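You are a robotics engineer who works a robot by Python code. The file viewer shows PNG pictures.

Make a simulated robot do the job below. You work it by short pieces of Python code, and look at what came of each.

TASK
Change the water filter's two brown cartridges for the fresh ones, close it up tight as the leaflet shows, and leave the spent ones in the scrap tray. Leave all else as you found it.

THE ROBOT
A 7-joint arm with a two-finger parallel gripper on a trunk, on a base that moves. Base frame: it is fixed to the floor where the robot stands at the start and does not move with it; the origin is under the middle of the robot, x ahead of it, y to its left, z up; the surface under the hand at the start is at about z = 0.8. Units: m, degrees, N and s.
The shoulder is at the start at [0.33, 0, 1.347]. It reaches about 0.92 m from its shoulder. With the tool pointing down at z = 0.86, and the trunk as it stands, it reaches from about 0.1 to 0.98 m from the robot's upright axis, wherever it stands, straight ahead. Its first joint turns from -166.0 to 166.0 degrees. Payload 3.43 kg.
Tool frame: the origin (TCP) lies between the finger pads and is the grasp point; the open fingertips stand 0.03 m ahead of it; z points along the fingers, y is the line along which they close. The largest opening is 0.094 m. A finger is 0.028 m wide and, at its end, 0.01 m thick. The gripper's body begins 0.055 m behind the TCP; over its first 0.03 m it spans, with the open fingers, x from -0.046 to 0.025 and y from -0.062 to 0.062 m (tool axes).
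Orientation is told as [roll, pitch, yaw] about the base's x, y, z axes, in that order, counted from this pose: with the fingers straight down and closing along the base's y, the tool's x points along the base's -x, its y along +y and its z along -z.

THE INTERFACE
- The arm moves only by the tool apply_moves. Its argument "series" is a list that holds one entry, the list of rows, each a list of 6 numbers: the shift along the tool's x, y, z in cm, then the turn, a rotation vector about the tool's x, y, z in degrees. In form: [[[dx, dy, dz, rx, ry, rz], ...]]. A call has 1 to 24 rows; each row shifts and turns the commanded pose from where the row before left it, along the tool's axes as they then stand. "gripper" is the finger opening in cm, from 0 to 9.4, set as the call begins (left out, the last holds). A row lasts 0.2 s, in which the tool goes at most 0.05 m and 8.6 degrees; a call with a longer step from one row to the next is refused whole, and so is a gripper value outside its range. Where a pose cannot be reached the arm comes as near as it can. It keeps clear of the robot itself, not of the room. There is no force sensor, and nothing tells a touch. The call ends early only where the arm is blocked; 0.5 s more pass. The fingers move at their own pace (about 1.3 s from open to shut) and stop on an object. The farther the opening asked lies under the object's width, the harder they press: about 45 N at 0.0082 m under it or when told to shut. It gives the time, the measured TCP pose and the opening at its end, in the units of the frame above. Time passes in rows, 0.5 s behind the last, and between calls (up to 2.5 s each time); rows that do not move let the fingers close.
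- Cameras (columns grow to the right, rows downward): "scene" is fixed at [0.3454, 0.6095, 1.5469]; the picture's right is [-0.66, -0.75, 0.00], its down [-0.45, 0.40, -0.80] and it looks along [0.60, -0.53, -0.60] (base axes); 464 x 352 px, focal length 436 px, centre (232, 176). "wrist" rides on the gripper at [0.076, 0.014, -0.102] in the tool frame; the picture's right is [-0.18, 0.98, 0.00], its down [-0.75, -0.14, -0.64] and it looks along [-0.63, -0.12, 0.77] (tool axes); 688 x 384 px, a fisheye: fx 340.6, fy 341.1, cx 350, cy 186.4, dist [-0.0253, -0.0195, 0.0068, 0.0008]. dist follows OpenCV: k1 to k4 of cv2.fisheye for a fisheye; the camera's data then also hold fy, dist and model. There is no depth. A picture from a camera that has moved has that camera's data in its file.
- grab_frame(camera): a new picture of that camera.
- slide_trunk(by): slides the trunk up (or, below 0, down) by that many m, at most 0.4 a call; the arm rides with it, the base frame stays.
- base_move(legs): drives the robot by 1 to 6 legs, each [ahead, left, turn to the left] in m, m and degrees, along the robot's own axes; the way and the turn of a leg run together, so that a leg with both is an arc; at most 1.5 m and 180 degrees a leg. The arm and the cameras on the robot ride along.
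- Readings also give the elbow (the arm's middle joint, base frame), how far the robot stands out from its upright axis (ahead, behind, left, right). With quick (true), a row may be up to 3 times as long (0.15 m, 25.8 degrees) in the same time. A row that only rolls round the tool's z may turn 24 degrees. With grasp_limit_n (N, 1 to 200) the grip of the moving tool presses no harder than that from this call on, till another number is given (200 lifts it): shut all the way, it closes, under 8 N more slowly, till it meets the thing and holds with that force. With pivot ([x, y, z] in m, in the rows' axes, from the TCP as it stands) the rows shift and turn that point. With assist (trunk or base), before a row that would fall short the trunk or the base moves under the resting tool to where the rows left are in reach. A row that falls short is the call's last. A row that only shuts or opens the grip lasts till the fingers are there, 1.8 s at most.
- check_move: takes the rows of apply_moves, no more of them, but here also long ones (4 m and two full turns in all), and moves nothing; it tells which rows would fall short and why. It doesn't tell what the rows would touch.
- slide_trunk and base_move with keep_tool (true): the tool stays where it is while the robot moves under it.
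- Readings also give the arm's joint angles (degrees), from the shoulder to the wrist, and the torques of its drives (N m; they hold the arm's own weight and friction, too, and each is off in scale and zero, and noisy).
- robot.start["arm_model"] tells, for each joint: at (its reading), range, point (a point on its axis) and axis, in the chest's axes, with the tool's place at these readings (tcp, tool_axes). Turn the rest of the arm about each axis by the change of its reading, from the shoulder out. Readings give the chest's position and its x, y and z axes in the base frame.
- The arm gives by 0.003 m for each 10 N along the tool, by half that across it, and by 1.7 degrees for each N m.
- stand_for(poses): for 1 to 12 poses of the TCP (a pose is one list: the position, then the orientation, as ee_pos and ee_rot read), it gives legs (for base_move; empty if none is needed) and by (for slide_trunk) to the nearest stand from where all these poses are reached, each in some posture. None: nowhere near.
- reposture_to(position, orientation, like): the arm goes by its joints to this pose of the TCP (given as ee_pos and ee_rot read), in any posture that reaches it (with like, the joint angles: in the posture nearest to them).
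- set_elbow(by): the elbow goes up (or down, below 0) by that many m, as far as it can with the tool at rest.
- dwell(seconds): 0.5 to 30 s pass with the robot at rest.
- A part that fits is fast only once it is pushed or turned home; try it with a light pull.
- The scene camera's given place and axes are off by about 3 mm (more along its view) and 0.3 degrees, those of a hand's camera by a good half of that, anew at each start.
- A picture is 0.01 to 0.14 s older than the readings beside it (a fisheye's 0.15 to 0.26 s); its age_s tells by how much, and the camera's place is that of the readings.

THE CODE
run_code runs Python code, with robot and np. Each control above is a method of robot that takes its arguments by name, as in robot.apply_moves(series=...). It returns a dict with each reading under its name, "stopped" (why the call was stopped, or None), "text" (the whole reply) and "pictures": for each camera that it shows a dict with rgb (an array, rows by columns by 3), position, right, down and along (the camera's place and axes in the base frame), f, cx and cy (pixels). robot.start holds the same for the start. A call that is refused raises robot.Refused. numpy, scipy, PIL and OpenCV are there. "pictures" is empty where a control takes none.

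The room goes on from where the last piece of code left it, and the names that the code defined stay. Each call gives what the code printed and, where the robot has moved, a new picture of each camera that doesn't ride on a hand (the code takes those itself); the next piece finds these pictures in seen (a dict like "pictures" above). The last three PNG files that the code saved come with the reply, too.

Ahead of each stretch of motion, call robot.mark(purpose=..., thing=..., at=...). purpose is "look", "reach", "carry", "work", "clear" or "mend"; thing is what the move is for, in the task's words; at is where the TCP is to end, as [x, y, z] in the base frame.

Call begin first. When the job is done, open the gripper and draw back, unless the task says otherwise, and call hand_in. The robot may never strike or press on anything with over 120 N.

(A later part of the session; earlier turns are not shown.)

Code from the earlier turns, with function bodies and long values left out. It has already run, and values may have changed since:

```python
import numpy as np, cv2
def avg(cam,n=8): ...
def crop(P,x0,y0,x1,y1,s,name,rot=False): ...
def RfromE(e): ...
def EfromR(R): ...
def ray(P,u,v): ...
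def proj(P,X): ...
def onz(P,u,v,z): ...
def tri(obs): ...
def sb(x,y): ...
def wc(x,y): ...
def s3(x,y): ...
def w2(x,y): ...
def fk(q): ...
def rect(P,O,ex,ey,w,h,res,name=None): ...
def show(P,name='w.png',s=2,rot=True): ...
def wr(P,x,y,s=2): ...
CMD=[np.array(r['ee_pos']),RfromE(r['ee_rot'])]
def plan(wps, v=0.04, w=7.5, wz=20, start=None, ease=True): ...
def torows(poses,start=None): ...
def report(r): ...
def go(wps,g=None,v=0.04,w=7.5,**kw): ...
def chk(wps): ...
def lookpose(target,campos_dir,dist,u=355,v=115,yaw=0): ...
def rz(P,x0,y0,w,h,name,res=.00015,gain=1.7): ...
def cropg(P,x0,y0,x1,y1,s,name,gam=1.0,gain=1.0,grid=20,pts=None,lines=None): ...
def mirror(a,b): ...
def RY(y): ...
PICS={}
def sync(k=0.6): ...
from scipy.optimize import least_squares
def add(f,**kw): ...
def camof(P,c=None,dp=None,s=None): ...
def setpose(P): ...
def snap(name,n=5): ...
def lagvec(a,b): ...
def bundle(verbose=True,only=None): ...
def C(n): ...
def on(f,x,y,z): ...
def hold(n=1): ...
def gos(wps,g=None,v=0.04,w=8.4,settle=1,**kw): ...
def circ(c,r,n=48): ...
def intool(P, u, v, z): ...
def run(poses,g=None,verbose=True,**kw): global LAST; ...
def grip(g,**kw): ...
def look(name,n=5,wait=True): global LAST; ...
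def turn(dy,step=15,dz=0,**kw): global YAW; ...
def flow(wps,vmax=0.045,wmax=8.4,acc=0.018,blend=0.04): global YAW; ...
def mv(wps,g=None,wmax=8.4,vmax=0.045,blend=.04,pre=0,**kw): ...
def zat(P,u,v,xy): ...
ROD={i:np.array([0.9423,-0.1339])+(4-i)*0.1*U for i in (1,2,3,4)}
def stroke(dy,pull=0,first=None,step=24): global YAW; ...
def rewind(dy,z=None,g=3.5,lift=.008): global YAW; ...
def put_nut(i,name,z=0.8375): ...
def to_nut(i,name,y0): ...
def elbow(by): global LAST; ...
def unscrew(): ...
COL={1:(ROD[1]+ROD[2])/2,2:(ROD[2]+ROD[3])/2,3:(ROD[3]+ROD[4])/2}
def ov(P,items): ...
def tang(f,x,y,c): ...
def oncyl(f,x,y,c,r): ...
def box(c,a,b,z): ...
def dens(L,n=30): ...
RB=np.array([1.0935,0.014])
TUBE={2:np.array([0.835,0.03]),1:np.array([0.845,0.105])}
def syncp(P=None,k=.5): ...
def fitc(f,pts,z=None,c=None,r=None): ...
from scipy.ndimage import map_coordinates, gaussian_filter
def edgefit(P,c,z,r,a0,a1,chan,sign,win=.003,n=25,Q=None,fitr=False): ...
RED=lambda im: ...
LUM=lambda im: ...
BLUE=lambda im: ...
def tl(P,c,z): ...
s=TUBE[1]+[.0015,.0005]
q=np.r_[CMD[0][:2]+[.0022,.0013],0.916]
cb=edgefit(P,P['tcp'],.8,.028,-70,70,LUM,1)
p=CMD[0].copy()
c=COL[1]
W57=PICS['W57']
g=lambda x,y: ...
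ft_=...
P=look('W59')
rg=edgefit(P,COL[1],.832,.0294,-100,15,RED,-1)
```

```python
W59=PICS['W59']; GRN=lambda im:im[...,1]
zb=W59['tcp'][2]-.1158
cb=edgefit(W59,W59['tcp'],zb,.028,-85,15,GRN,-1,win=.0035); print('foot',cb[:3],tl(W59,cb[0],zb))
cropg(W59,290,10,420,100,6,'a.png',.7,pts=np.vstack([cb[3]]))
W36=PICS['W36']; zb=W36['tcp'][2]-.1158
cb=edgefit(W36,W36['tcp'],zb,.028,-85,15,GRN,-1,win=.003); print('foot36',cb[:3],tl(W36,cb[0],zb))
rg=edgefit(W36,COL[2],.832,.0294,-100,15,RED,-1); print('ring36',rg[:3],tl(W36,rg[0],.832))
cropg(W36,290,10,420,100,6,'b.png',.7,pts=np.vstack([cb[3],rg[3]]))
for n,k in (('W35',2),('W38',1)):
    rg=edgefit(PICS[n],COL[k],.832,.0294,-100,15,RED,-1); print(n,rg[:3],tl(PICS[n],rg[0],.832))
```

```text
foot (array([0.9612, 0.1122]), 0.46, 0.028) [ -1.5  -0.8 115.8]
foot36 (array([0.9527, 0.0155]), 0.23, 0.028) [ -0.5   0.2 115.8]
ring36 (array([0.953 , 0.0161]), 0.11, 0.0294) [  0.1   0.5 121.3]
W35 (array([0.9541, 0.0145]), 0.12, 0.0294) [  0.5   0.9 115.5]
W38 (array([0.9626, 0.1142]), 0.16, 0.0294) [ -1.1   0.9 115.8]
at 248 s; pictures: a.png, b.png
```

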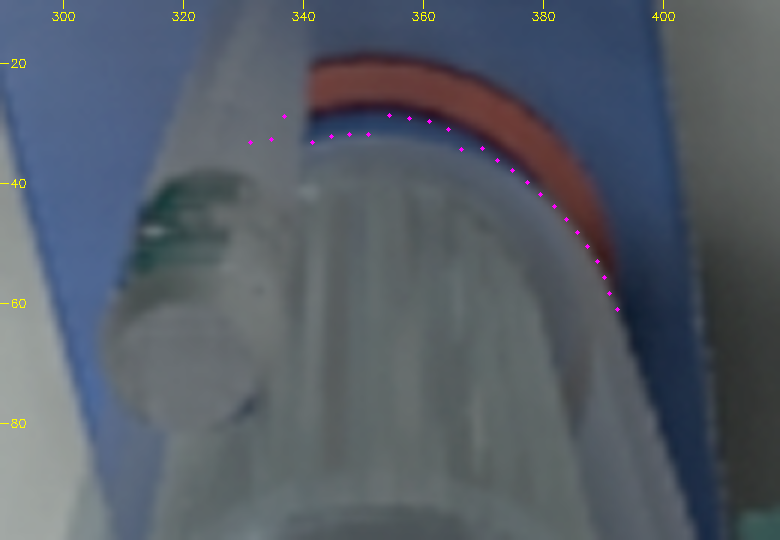

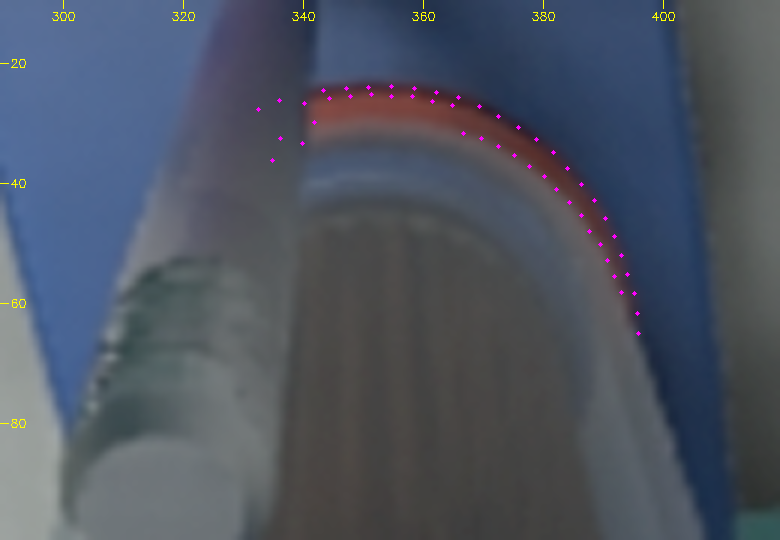

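```python
t=CMD[0][:2]+[.0008,.0015]
r=mv([([*t,0.965],None,.004),([*t,0.954],None,.004)])
if r['ee_pos'][2]-0.954<0.003:
    mv([([*t,0.9445],None,.004)])
P=look('W60'); f=cropg(P,240,0,470,250,3,'a.png',.7,lines=ov(P,[(COL[1],.961,.027),(ROD[1],.9905,.003)]))
```

```text
t 249.1 pos [0.9615, 0.1145, 0.9536] rot [0.0, 0.0, -94.4] gap 0.056 err mm [-1.1 -2.3 -0.4] deg [0.  0.  0.1] stop None
   q [-70.4, 67.9, 102.9, 106.4, -65.1, -84.7, 54.6] tq [-0.22, 17.94, -9.27, 5.3, -1.03, -0.03, -0.04]
   rows 4 elbow [0.732, 0.3492, 1.2029] chest z 1.3515
t 250.1 pos [0.962, 0.1158, 0.9503] rot [0.1, -0.5, -94.4] gap 0.0559 err mm [-0.6 -1.   5.8] deg [-0.5 -0.1  0.1] stop None
   q [-70.4, 68.2, 103.5, 105.9, -65.5, -83.5, 55.0] tq [-1.13, 14.08, -4.22, 2.38, 0.41, -0.03, -0.05]
   rows 3 elbow [0.7293, 0.3479, 1.2062] chest z 1.3522
W60 tcp [0.9623 0.1177 0.9521] [  0.08  -0.5  -94.2 ] -cmd [-0.3  0.9  7.6]
at 251 s; pictures: scene, a.png
```

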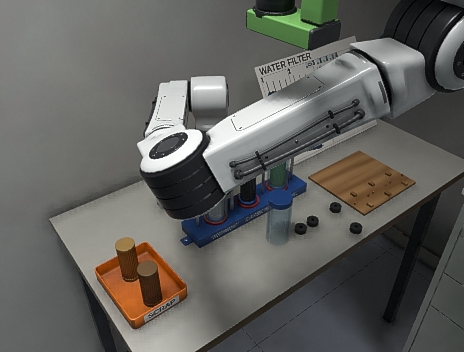

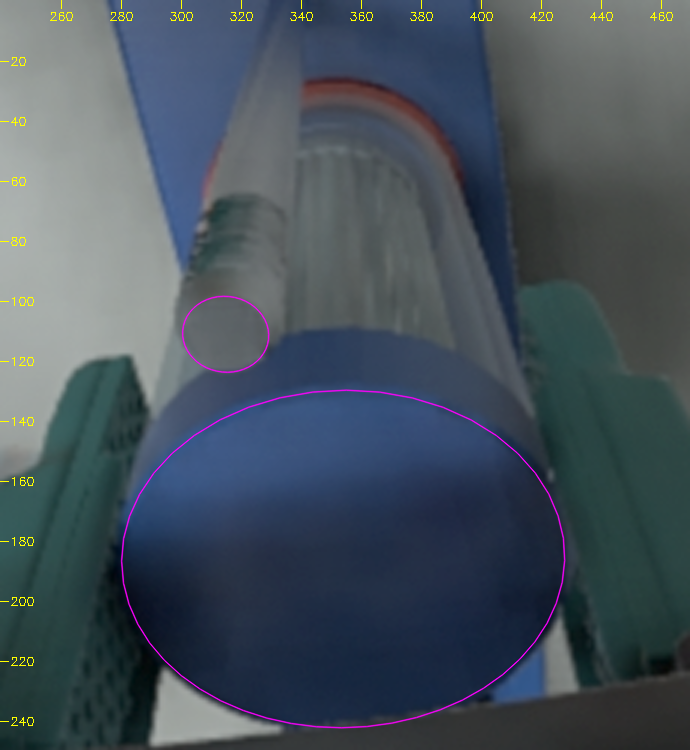

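```python
def capfit(n):
    P=PICS[n]; T=dict(P,tcp=np.zeros(3),R=RY(0),name='x'); Q=camof(T,dp=np.zeros(6))
    im=P['rgb'].astype(float); ch=gaussian_filter((im[...,2]-im[...,0])/(im.sum(2)+30),.7)
    x=np.array([0,0,.013])
    for it in range(3):
        R=[]
        for a in np.radians(np.r_[np.linspace(75,150,14),np.linspace(-150,-75,14)]):
            d=np.array([np.cos(a+np.pi),np.sin(a+np.pi)]); rr=.027+np.linspace(-.003,.003,61); uv=proj(Q,np.c_[x[:2]+rr[:,None]*d,np.full(61,x[2])])
            v=map_coordinates(ch,[uv[:,1],uv[:,0]],order=3); k=np.argmin(np.gradient(v)[2:-2])+2; R.append(ray(Q,*uv[k]))
        s=least_squares(lambda x:[np.linalg.norm((o+d*(x[2]-o[2])/d[2])[:2]-x[:2])-.027 for o,d in R],x,loss='soft_l1',f_scale=.0002); x=s.x
    return (x*1000).round(1),round(np.median(abs(s.fun))*1000,2)
for n in ['W34','W35','W36','W37','W38','W39','W56','W57','W58','W59','W60']: print(n,capfit(n),PICS[n]['tcp'][2].round(4),PICS[n]['cmd'][0][2].round(4))
a=cropg(PICS['W38'],280,10,430,150,6,'a.png',.7); b=cropg(PICS['W60'],280,10,430,150,6,'b.png',.7)
```

```text
W34 (array([-1.2,  1. , 12.8]), np.float64(0.1)) 0.9472 0.948
W35 (array([-0. , -0.2, 12.3]), np.float64(0.18)) 0.9475 0.948
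W36 (array([ 1.8, -0.2, 10.8]), np.float64(0.12)) 0.9533 0.954
W37 (array([ 3.2, -0.1,  6.5]), np.float64(0.49)) 0.9158 0.9158
W38 (array([ 0.1, -0.2, 13.4]), np.float64(0.29)) 0.9478 0.948
W39 (array([-12.7,   0.7,  21.2]), np.float64(0.49)) 0.9162 0.916
W56 (array([-13.2,  -0.3,  20.9]), np.float64(0.4)) 0.9186 0.916
W57 (array([ 4.5, -0.5,  7.5]), np.float64(0.19)) 0.9149 0.916
W58 (array([ 4.3, -0.4,  7.6]), np.float64(0.28)) 1.0598 1.06
W59 (array([ 1. , -0. , 10.1]), np.float64(0.2)) 0.9684 0.968
W60 (array([ 1.2, -0.1, 10.3]), np.float64(0.2)) 0.9521 0.9445
at 251 s; pictures: a.png, b.png
```

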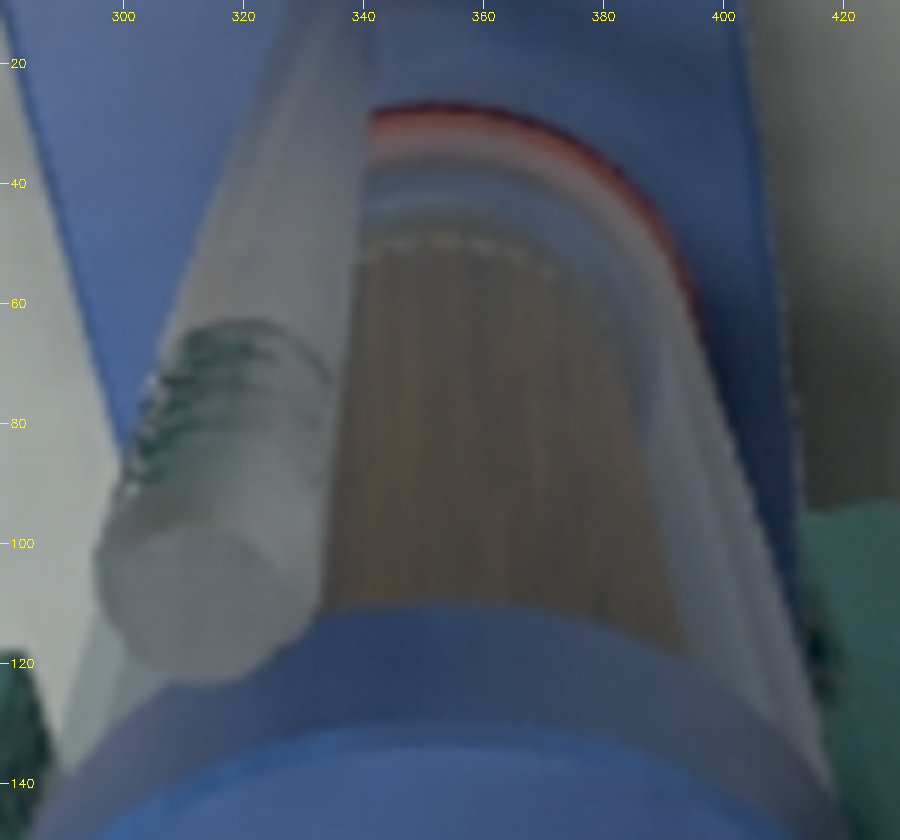

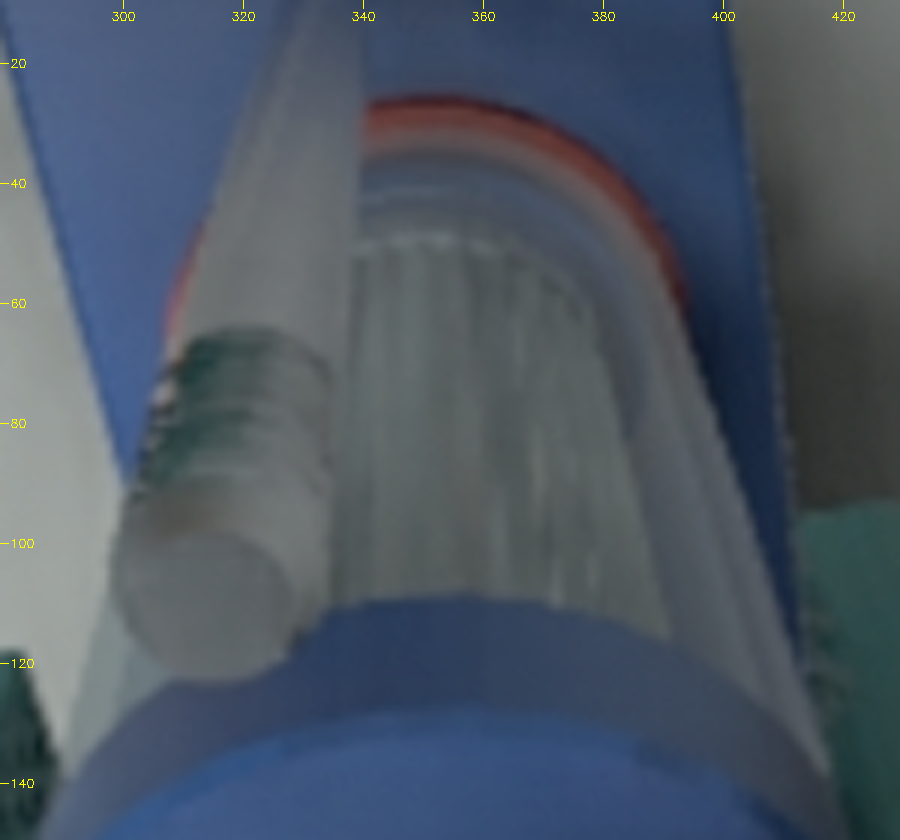

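```python
robot.mark(purpose='clear',thing='left tube with its cap',at=[*t,1.02])
q=np.r_[t,0.950]
go([(q,None),(q,None)],g=7.2)
P=snap('W61'); cropg(P,240,0,470,250,3,'b.png',.7,lines=ov(P,[(COL[1],.961,.027),(ROD[1],.9905,.003)]))
s=TUBE[2]+[0,0]
robot.mark(purpose='reach',thing='middle tube with its cap',at=[*s,0.914])
mv([([*t,1.04],None),([s[0]+.02,s[1]+.01,1.03],None),([*s,0.97],None),([*s,0.914],None,.022)],blend=.025)
P=look('W62'); f=cropg(P,240,0,470,250,3,'a.png',.7)
S=avg('scene',8); S['name']='S'; cropg(S,180,120,310,240,8,'c.png',.8,lines=ov(S,[(COL[1],.961,.027),(COL[3],.961,.027)]))
```

```text
t 251.4 pos [0.9619, 0.1163, 0.9497] rot [-0.2, -0.2, -94.3] gap 0.0722 err mm [-0.7 -0.5 -0.3] deg [-0.2  0.2  0.2] stop None
   q [-70.2, 68.2, 103.6, 105.7, -65.5, -83.8, 54.9] tq [-0.41, 17.52, -8.9, 4.56, -0.82, -0.16, -0.11]
W61 tcp [0.9627 0.1165 0.9497] [ -0.09  -0.26 -94.29] -cmd [ 0.  -0.3 -0.3]
t 253.8 pos [0.8318, 0.0283, 0.9135] rot [-0.3, -0.2, -94.3] gap 0.0722 err mm [-2.2 -1.4 -0.5] deg [-0.2  0.3  0.2] stop None
   q [-71.6, 63.0, 118.2, 125.8, -52.3, -85.6, 31.8] tq [-1.24, 14.31, -6.6, 5.79, -0.89, 0.0, -0.05]
   rows 10 elbow [0.714, 0.3356, 1.1638] chest z 1.3496
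W62 tcp [0.8332 0.0302 0.9139] [ -0.21  -0.24 -94.28] -cmd [-0.8  0.5 -0.1]
at 254 s; pictures: scene, b.png, a.png, c.png
```

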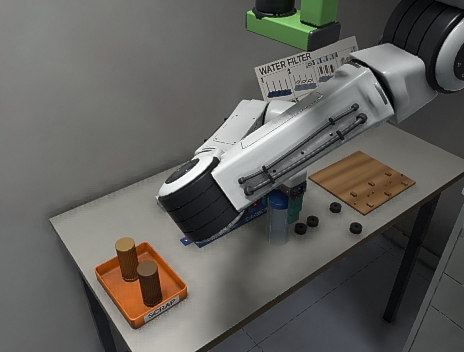

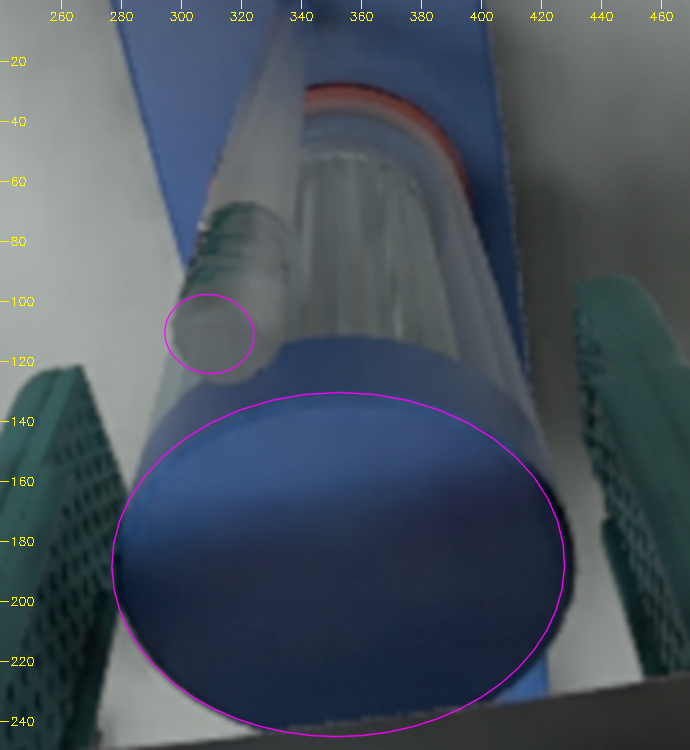

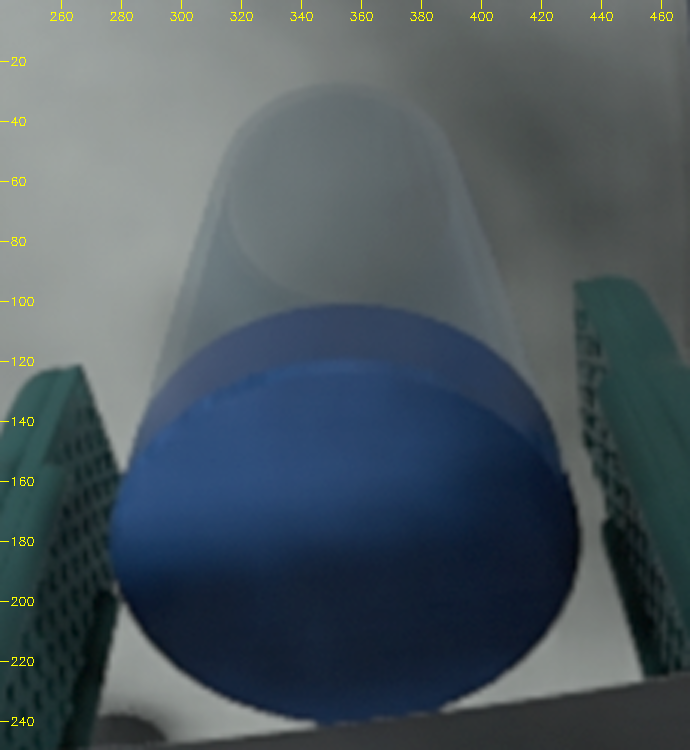

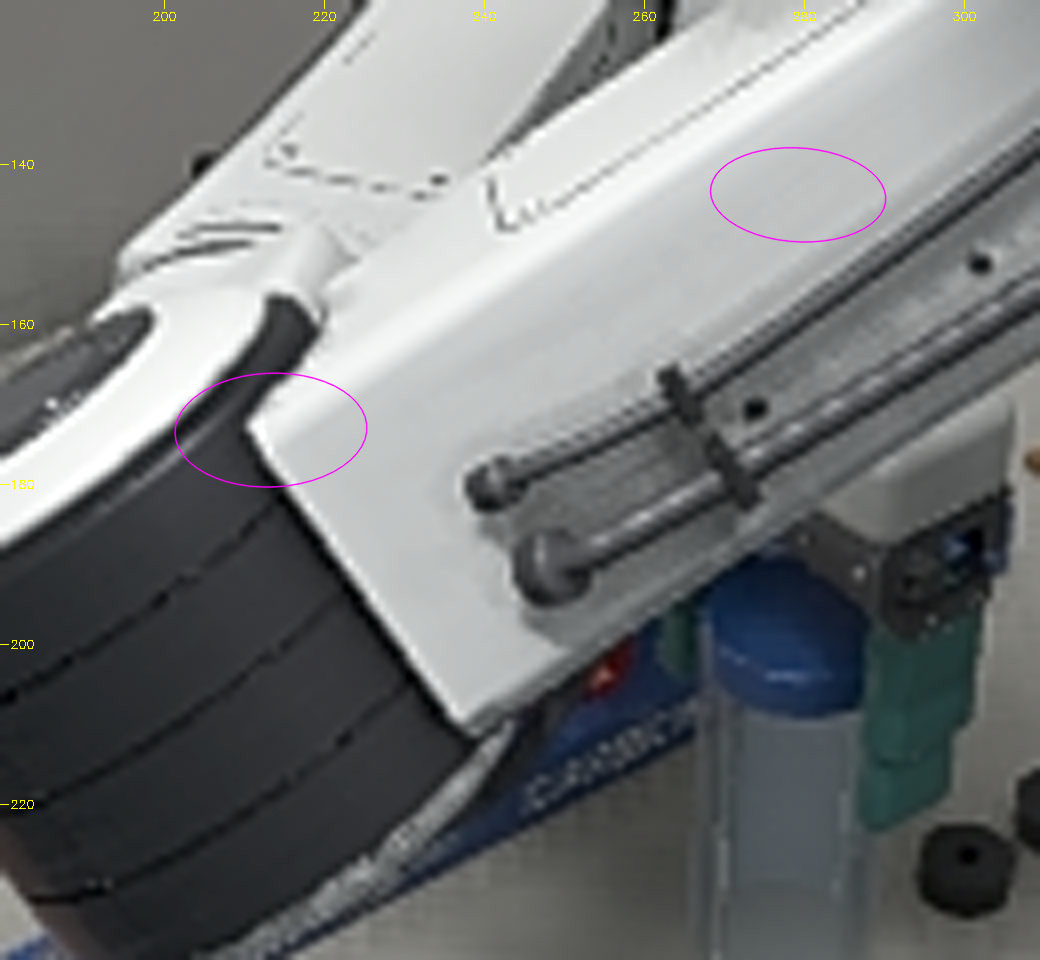

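```python
syncp(PICS['W62'],.7)
robot.mark(purpose='carry',thing='middle tube with its cap',at=[*COL[2],0.948])
q=CMD[0]+[.0008,.0027,0.0003]
go([(q,None),(q,None)],g=0)
P=snap('W63'); f=cropg(P,240,0,470,250,3,'b.png',.7)
p=CMD[0].copy(); c=COL[2]+[0,.0003]
mv([([p[0],p[1],1.085],None),([*c,1.085],None,.035),([*c,1.055],None,.02)],blend=.02)
P=look('W64'); f=cropg(P,260,0,450,250,4,'a.png',.7,lines=ov(P,[(COL[2],.938,.019),(ROD[2],.9905,.003)]))
```

```text
t 255.7 pos [0.8337, 0.0308, 0.9136] rot [-0.2, -0.1, -94.3] gap 0.0561 err mm [-0.1 -1.4 -0.6] deg [-0.1  0.2  0.2] stop None
   q [-71.8, 63.3, 118.1, 125.7, -52.5, -85.5, 32.2] tq [-0.87, 13.52, -6.78, 6.16, -0.93, 0.03, -0.02]
W63 tcp [0.8343 0.0326 0.9139] [ -0.11  -0.17 -94.19] -cmd [ 0.5  0.4 -0.3]
t 258.0 pos [0.9554, 0.0155, 1.0538] rot [-0.3, 0.1, -94.3] gap 0.0561 err mm [ 1.4 -0.4 -1.2] deg [0.1 0.3 0.2] stop None
   q [-55.6, 75.4, 94.2, 115.1, -75.1, -92.6, 34.6] tq [-0.96, 17.86, -9.35, 3.63, -0.89, 0.0, -0.1]
   rows 10 elbow [0.8129, 0.314, 1.2539] chest z 1.3495
W64 tcp [0.9556 0.0157 1.054 ] [ -0.09  -0.19 -94.22] -cmd [ 1.6 -0.2 -1. ]
at 259 s; pictures: scene, b.png, a.png
```

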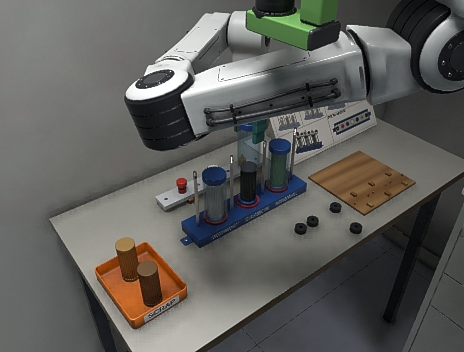

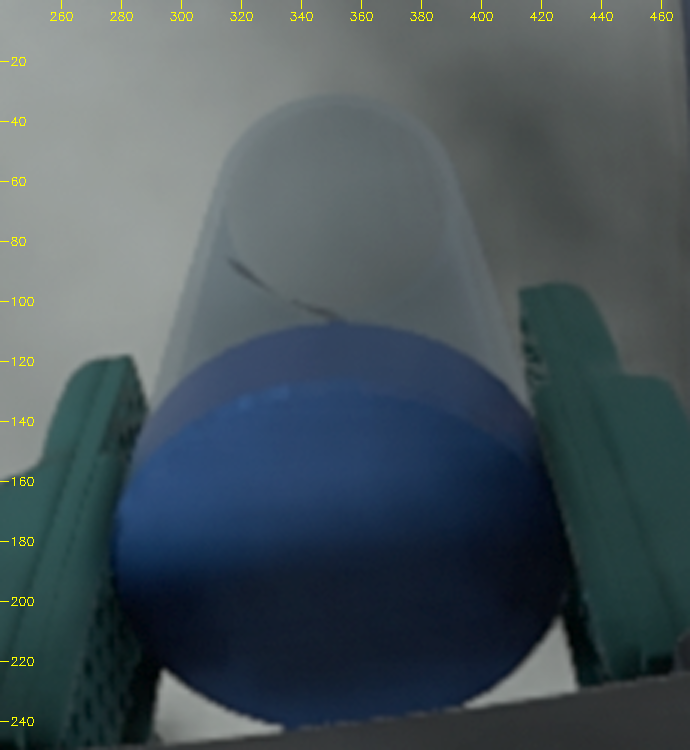

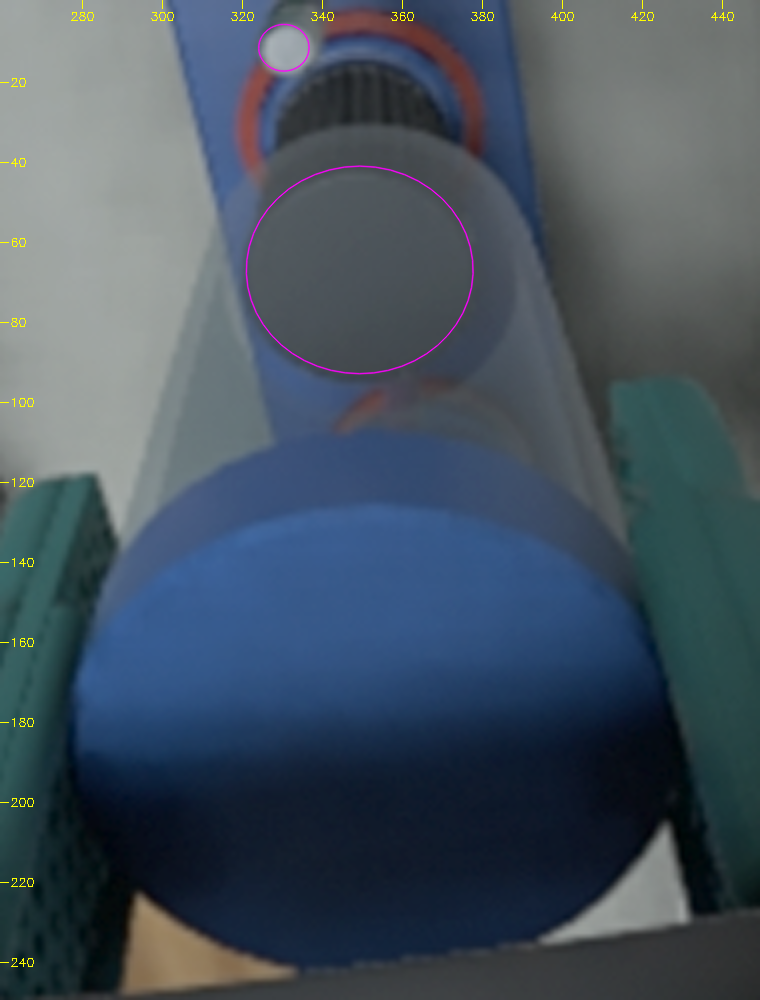

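```python
S=avg('scene',10); S['name']='S'; cropg(S,190,125,300,230,10,'c.png',.8,lines=ov(S,[(COL[1],.961,.027),(COL[3],.961,.027)]))
syncp(PICS['W64'],.8)
c=COL[2]+[0.0002,.0005]
mv([([*c,1.04],None,.015),([*c,0.966],None,.022)])
P=look('W65'); 
rg=edgefit(P,COL[2],.832,.0294,-100,15,RED,-1); print('ring',rg[:3],tl(P,rg[0],.832))
zb=P['tcp'][2]-.114
cb=edgefit(P,P['tcp']+P['R']@[-.001,-.0005,0],zb,.028,-85,10,GRN,-1,win=.002); print('foot',cb[:3],tl(P,cb[0],zb))
cropg(P,290,10,420,100,6,'a.png',.7,pts=np.vstack([cb[3],rg[3]]))
```

```text
t 260.0 pos [0.9532, 0.016, 0.9658] rot [-0.3, 0.1, -94.3] gap 0.0561 err mm [-1.  -0.1 -0.2] deg [0.1 0.3 0.2] stop None
   q [-56.9, 68.5, 102.5, 110.4, -65.6, -86.6, 37.8] tq [-0.98, 17.32, -9.15, 5.16, -0.98, -0.05, -0.08]
   rows 5 elbow [0.7996, 0.3044, 1.2068] chest z 1.3495
W65 tcp [0.9531 0.0162 0.9671] [ -0.06  -0.14 -94.27] -cmd [-1.2  0.1  1.1]
ring (array([0.9539, 0.0152]), 0.12, 0.0294) [ -0.6   1.  135.1]
foot (array([0.9529, 0.0145]), 0.09, 0.028) [ -1.4   0.1 114. ]
at 260 s; pictures: scene, c.png, a.png
```

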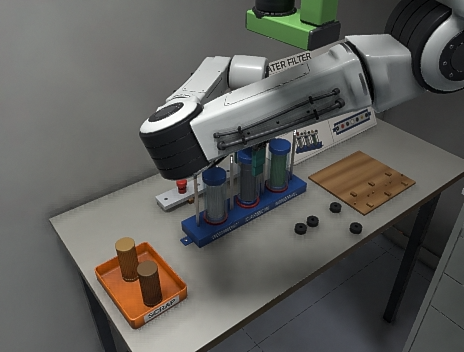

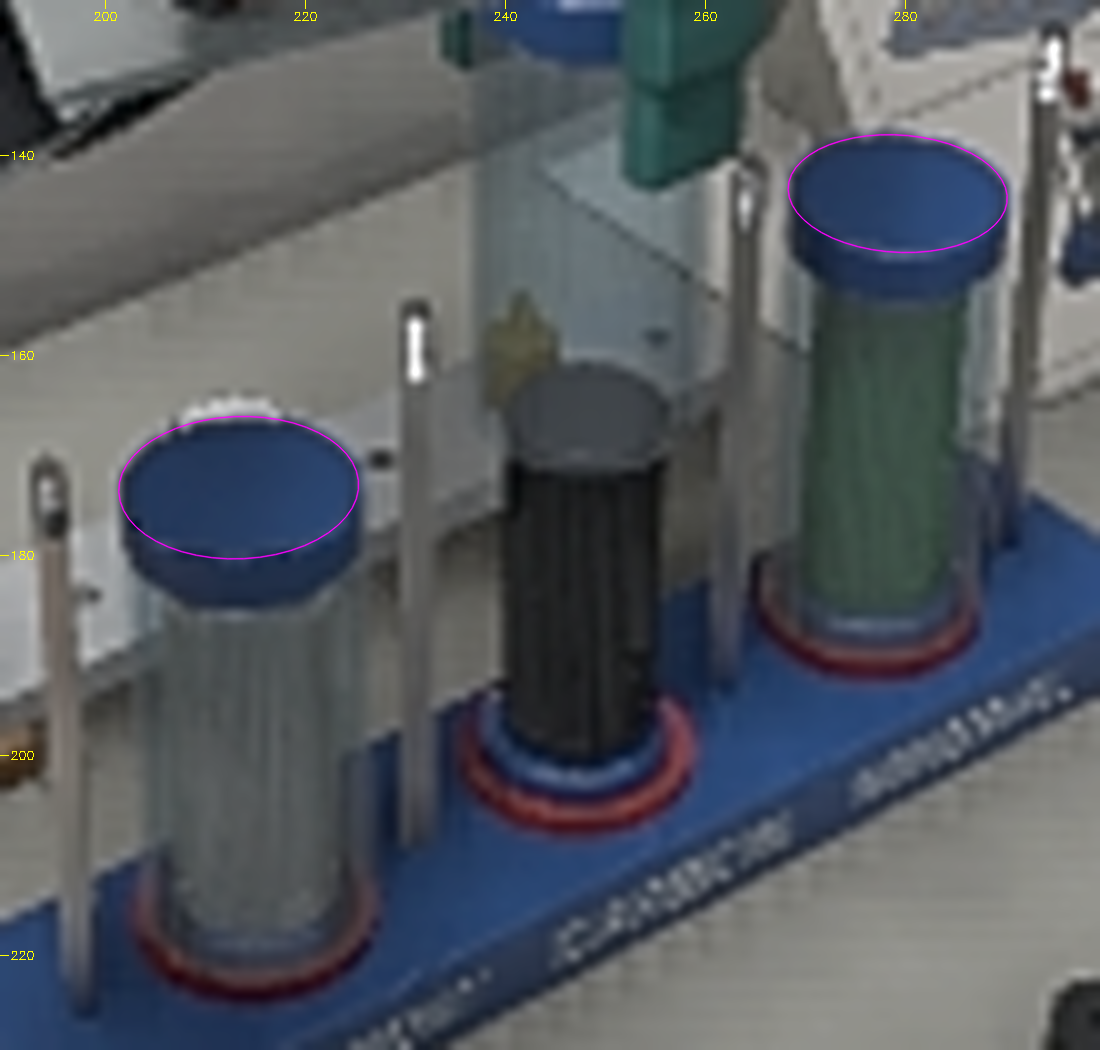

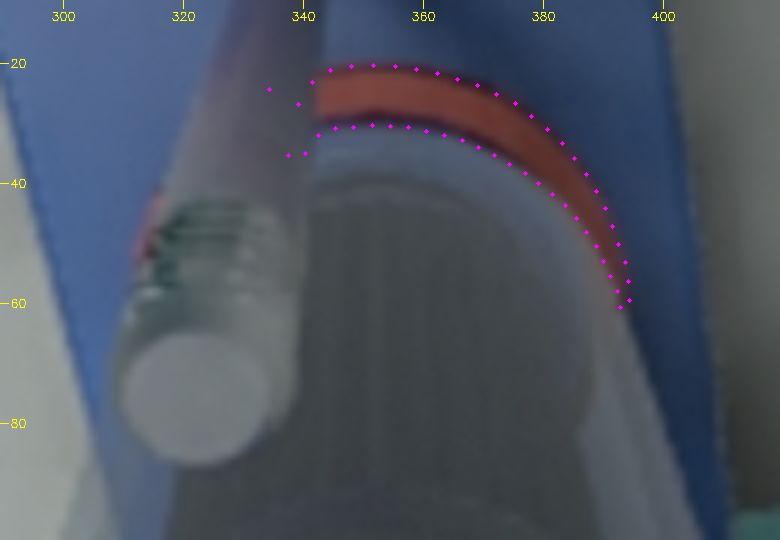

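```python
t=CMD[0][:2]+[.0006,.0002]
r=mv([([*t,0.9525],None,.004)])
if r['ee_pos'][2]-0.9525<0.003:
    mv([([*t,0.9445],None,.004)])
P=snap('W66'); f=cropg(P,240,0,470,250,3,'a.png',.7,lines=ov(P,[(COL[2],.961,.027),(ROD[2],.9905,.003)]))
```

```text
t 261.6 pos [0.9532, 0.0162, 0.9536] rot [-0.3, 0.1, -94.3] gap 0.0561 err mm [-1.6 -0.1  1.1] deg [0.1 0.3 0.2] stop None
   q [-56.8, 68.1, 104.1, 109.1, -64.8, -84.8, 38.2] tq [-1.17, 17.06, -9.22, 4.84, -0.9, -0.05, -0.07]
   rows 4 elbow [0.7984, 0.3046, 1.2048] chest z 1.3493
t 262.2 pos [0.9547, 0.0158, 0.9495] rot [-0.4, 0.0, -94.3] gap 0.0561 err mm [-0.1 -0.5  5. ] deg [0.  0.4 0.2] stop None
   q [-56.8, 67.8, 104.3, 108.6, -64.6, -84.5, 38.5] tq [0.22, 13.86, -5.4, 3.26, 0.04, 0.2, -0.05]
   rows 2 elbow [0.7992, 0.3024, 1.2016] chest z 1.3497
W66 tcp [0.9537 0.0176 0.9508] [ -0.16  -0.22 -94.19] -cmd [-1.1  1.2  6.3]
at 262 s; pictures: scene, a.png
```

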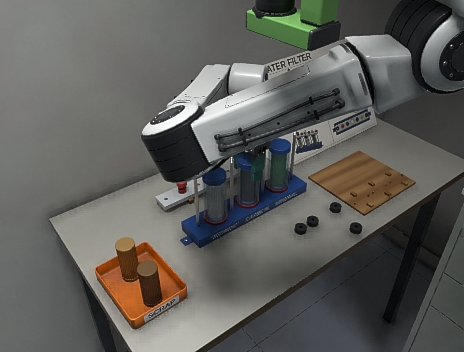

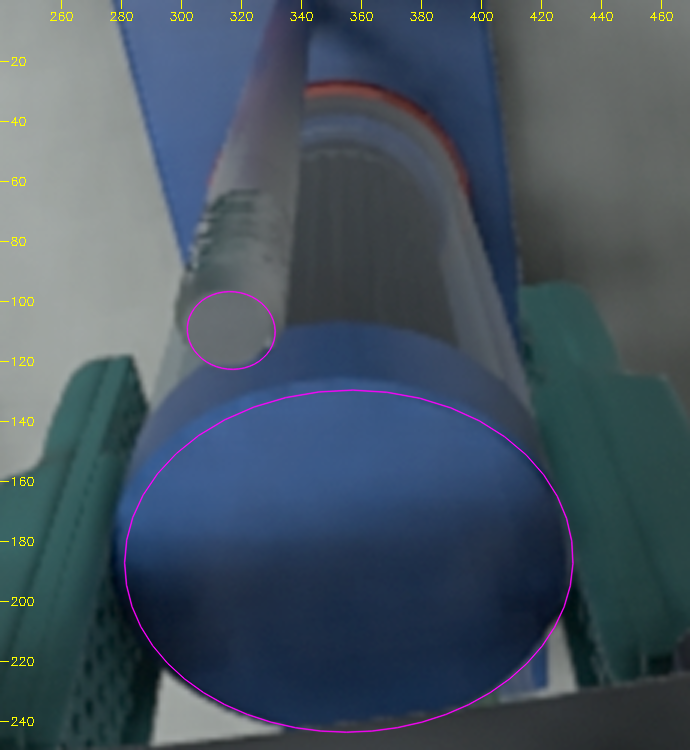

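```python
robot.mark(purpose='clear',thing='middle tube with its cap',at=[*t,1.03])
q=np.r_[t,0.949]
go([(q,None),(q,None)],g=7.0)
S=avg('scene',6); S['name']='S'
robot.mark(purpose='reach',thing='top bar of the water filter',at=[*RB,0.844])
elbow(0.16)
RB2=np.array([1.0928,0.0141])
mv([([*t,1.03],None),([1.08,RB2[1],1.03],None),([*RB2,0.96],None),([*RB2,0.8435],None,.025)],blend=.025)
P=look('W67'); f=cropg(P,220,0,480,250,3,'a.png',.7); cropg(PICS['W29'],220,0,480,250,3,'b.png',.7)
S=avg('scene',10); S['name']='S'; cropg(S,190,125,300,230,8,'c.png',.8,lines=ov(S,[(COL[i],.961,.027) for i in (1,2,3)]))
```

```text
t 263.1 pos [0.9536, 0.0166, 0.9496] rot [-0.4, 0.0, -94.3] gap 0.07 err mm [-1.2  0.3  0.6] deg [0.  0.4 0.2] stop None
   q [-56.9, 67.8, 104.3, 108.6, -64.6, -84.5, 38.6] tq [-0.23, 17.34, -8.68, 4.99, -0.89, -0.07, -0.09]
t 264.5 pos [0.9536, 0.0165, 0.9494] rot [-0.4, 0.0, -94.3] gap 0.07 err mm [-1.2  0.2  0.4] deg [0.  0.4 0.2] stop None
   q [-46.3, 88.0, 121.7, 107.3, -77.8, -60.6, 29.7] tq [-1.15, 19.54, -8.26, 3.49, -0.86, -0.14, -0.07]
   elbow [0.8585, 0.2833, 1.3225] 1.3544
t 268.3 pos [1.0917, 0.0144, 0.8429] rot [-0.4, 0.0, -94.3] gap 0.07 err mm [-1.1  0.3 -0.6] deg [0.  0.4 0.2] stop None
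   q [-39.1, 60.9, 98.0, 67.4, -65.4, -72.8, 60.2] tq [-1.13, 21.47, -8.01, 4.4, -0.8, 0.0, -0.09]
   rows 12 elbow [0.853, 0.2128, 1.1618] chest z 1.3457
W67 tcp [1.092  0.0126 0.8423] [ -0.24  -0.14 -94.19] -cmd [-0.8 -1.5 -1.2]
at 269 s; pictures: scene, a.png, b.png, c.png
```

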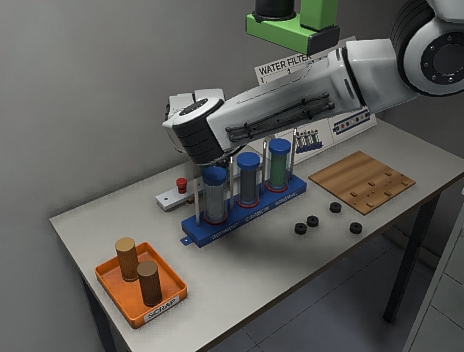

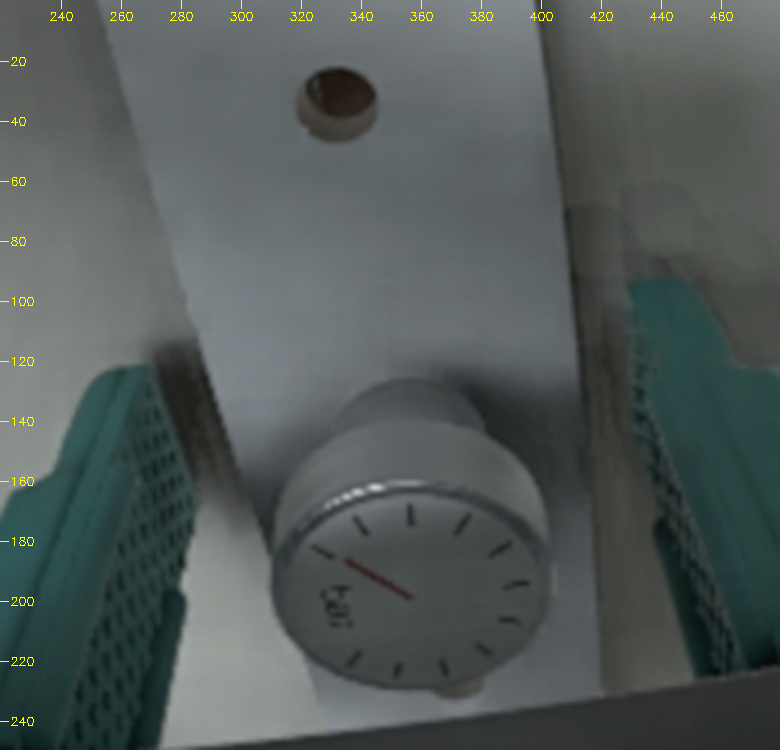

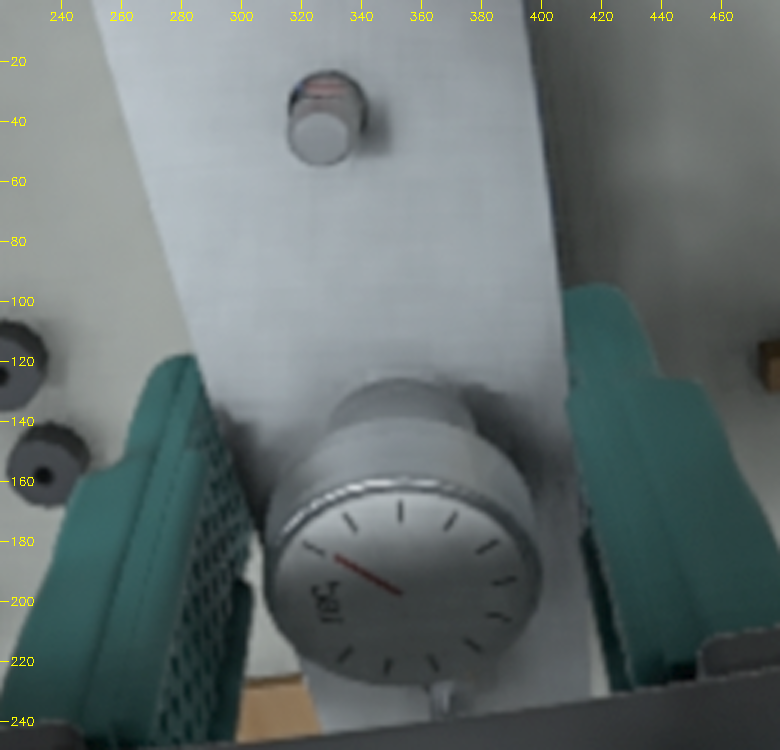

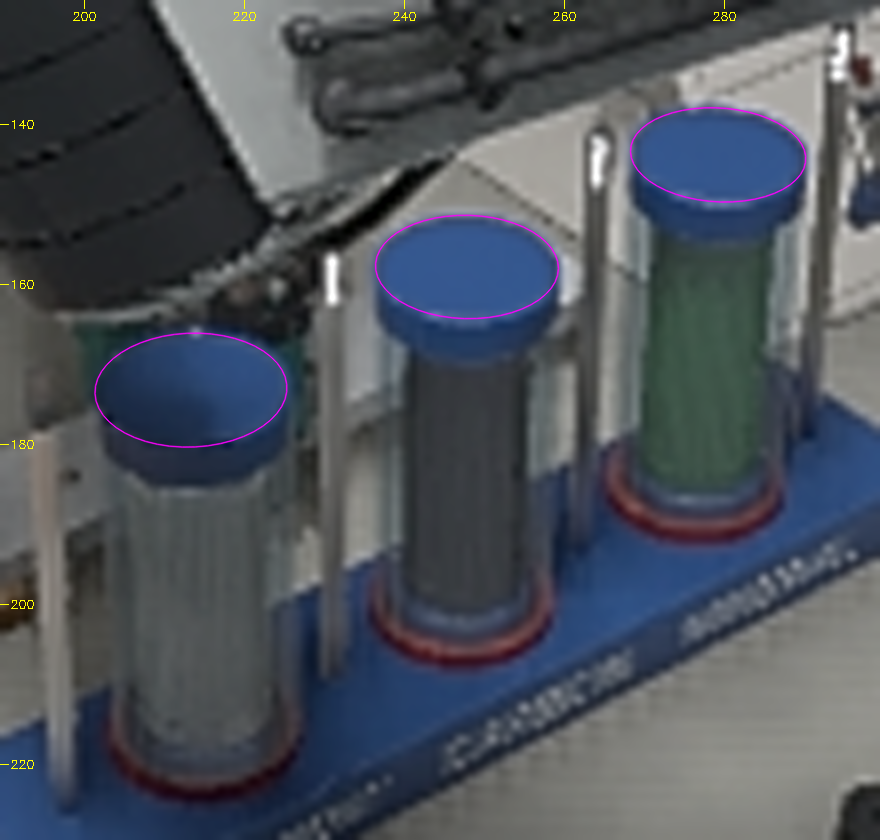

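```python
syncp(PICS['W67'],.7)
robot.mark(purpose='carry',thing='top bar of the water filter',at=[*COL[2],0.994])
q=CMD[0]+[.0011,0,0.0004]
go([(q,None),(q,None)],g=0,grasp_limit_n=200)
P=snap('W68'); f=cropg(P,220,0,480,250,3,'b.png',.7)
p=CMD[0].copy(); c=COL[2]+[0.0003,0.0003]
mv([([p[0],p[1],0.87],None,.015),([p[0],p[1],1.06],None,.04),([*c,1.06],None,.03),([*c,1.027],None,.012)],blend=.03)
P=look('W69',8); f=cropg(P,220,0,480,250,4,'a.png',.7,lines=ov(P,[(ROD[2],.9905,.003)])+[proj(camof(P),dens(box(COL[2],.172,.039,.828)))])
```

```text
t 270.0 pos [1.0921, 0.0146, 0.8454] rot [-0.4, 0.0, -94.3] gap 0.0492 err mm [-1.1  1.   2. ] deg [0.  0.4 0.2] stop None
   q [-39.1, 61.0, 97.9, 67.4, -65.4, -72.9, 60.2] tq [-0.02, 21.21, -8.06, 4.05, -0.95, -0.07, -0.02]
W68 tcp [1.0927 0.0149 0.8441] [ -0.18  -0.1  -94.17] -cmd [-0.5  1.2  0.7]
t 273.2 pos [0.9545, 0.0179, 1.0269] rot [-0.4, 0.0, -94.3] gap 0.0492 err mm [ 0.2  2.  -0.1] deg [0.  0.4 0.2] stop None
   q [-56.5, 72.6, 96.0, 114.3, -72.1, -91.9, 35.9] tq [-0.98, 18.56, -9.78, 4.26, -1.05, 0.02, -0.1]
   rows 14 elbow [0.8045, 0.314, 1.233] chest z 1.3465
W69 tcp [0.955  0.0175 1.0285] [ -0.26  -0.22 -94.21] -cmd [0.6 1.5 1.5]
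at 274 s; pictures: scene, b.png, a.png
```

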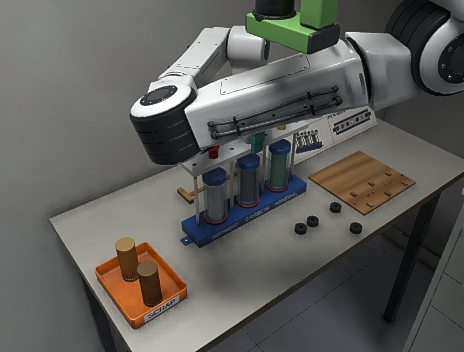

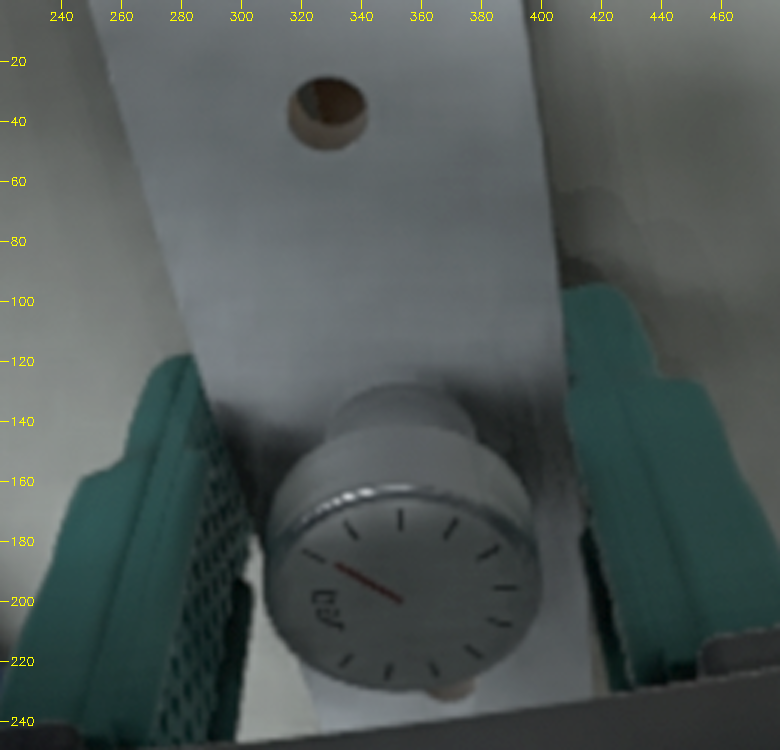

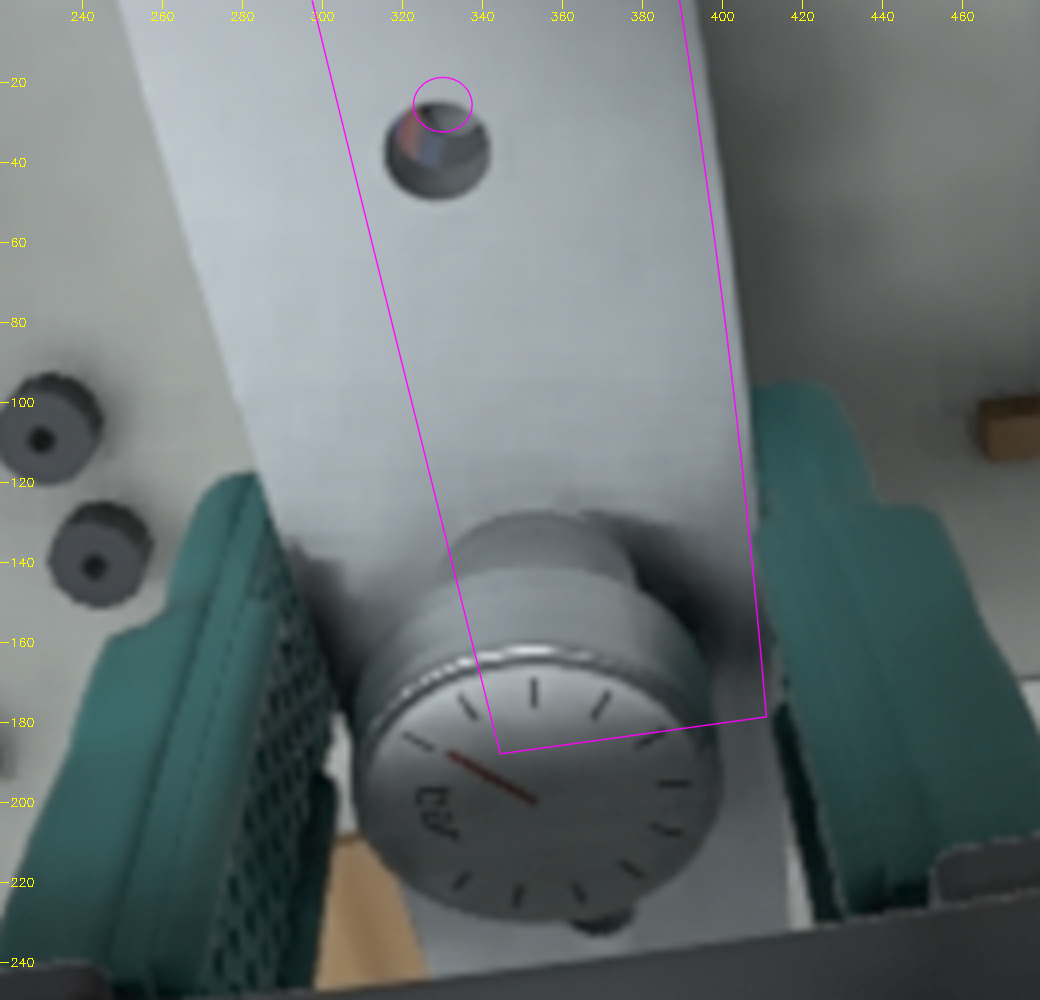

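```python
W69=PICS['W69']
fh=cropg(W69,305,12,355,57,20,'a.png',.6,gain=1.5,grid=10)
fh0=cropg(PICS['W30'],305,12,355,57,20,'b.png',.8,grid=10)
for n in ('W29','W30','W68','W69'):
    P=PICS[n]; z=P['tcp'][2]-.0205
    h=edgefit(P,(P['tcp']+P['R']@[.05,0,0]),z,.0045,-180,170,LUM,1,win=.002,fitr=True,n=36); print(n,h[1:3],tl(P,h[0],z))
```

```text
W29 (0.81, np.float64(0.003773370410867967)) [49.6  0.5 20.5]
W30 (0.03, np.float64(0.004905397128729739)) [48.2  0.  20.5]
W68 (0.05, np.float64(0.004877235406424321)) [47.5 -0.2 20.4]
W69 (0.04, np.float64(0.004878302107735641)) [47.6 -0.2 20.3]
at 274 s; pictures: a.png, b.png
```

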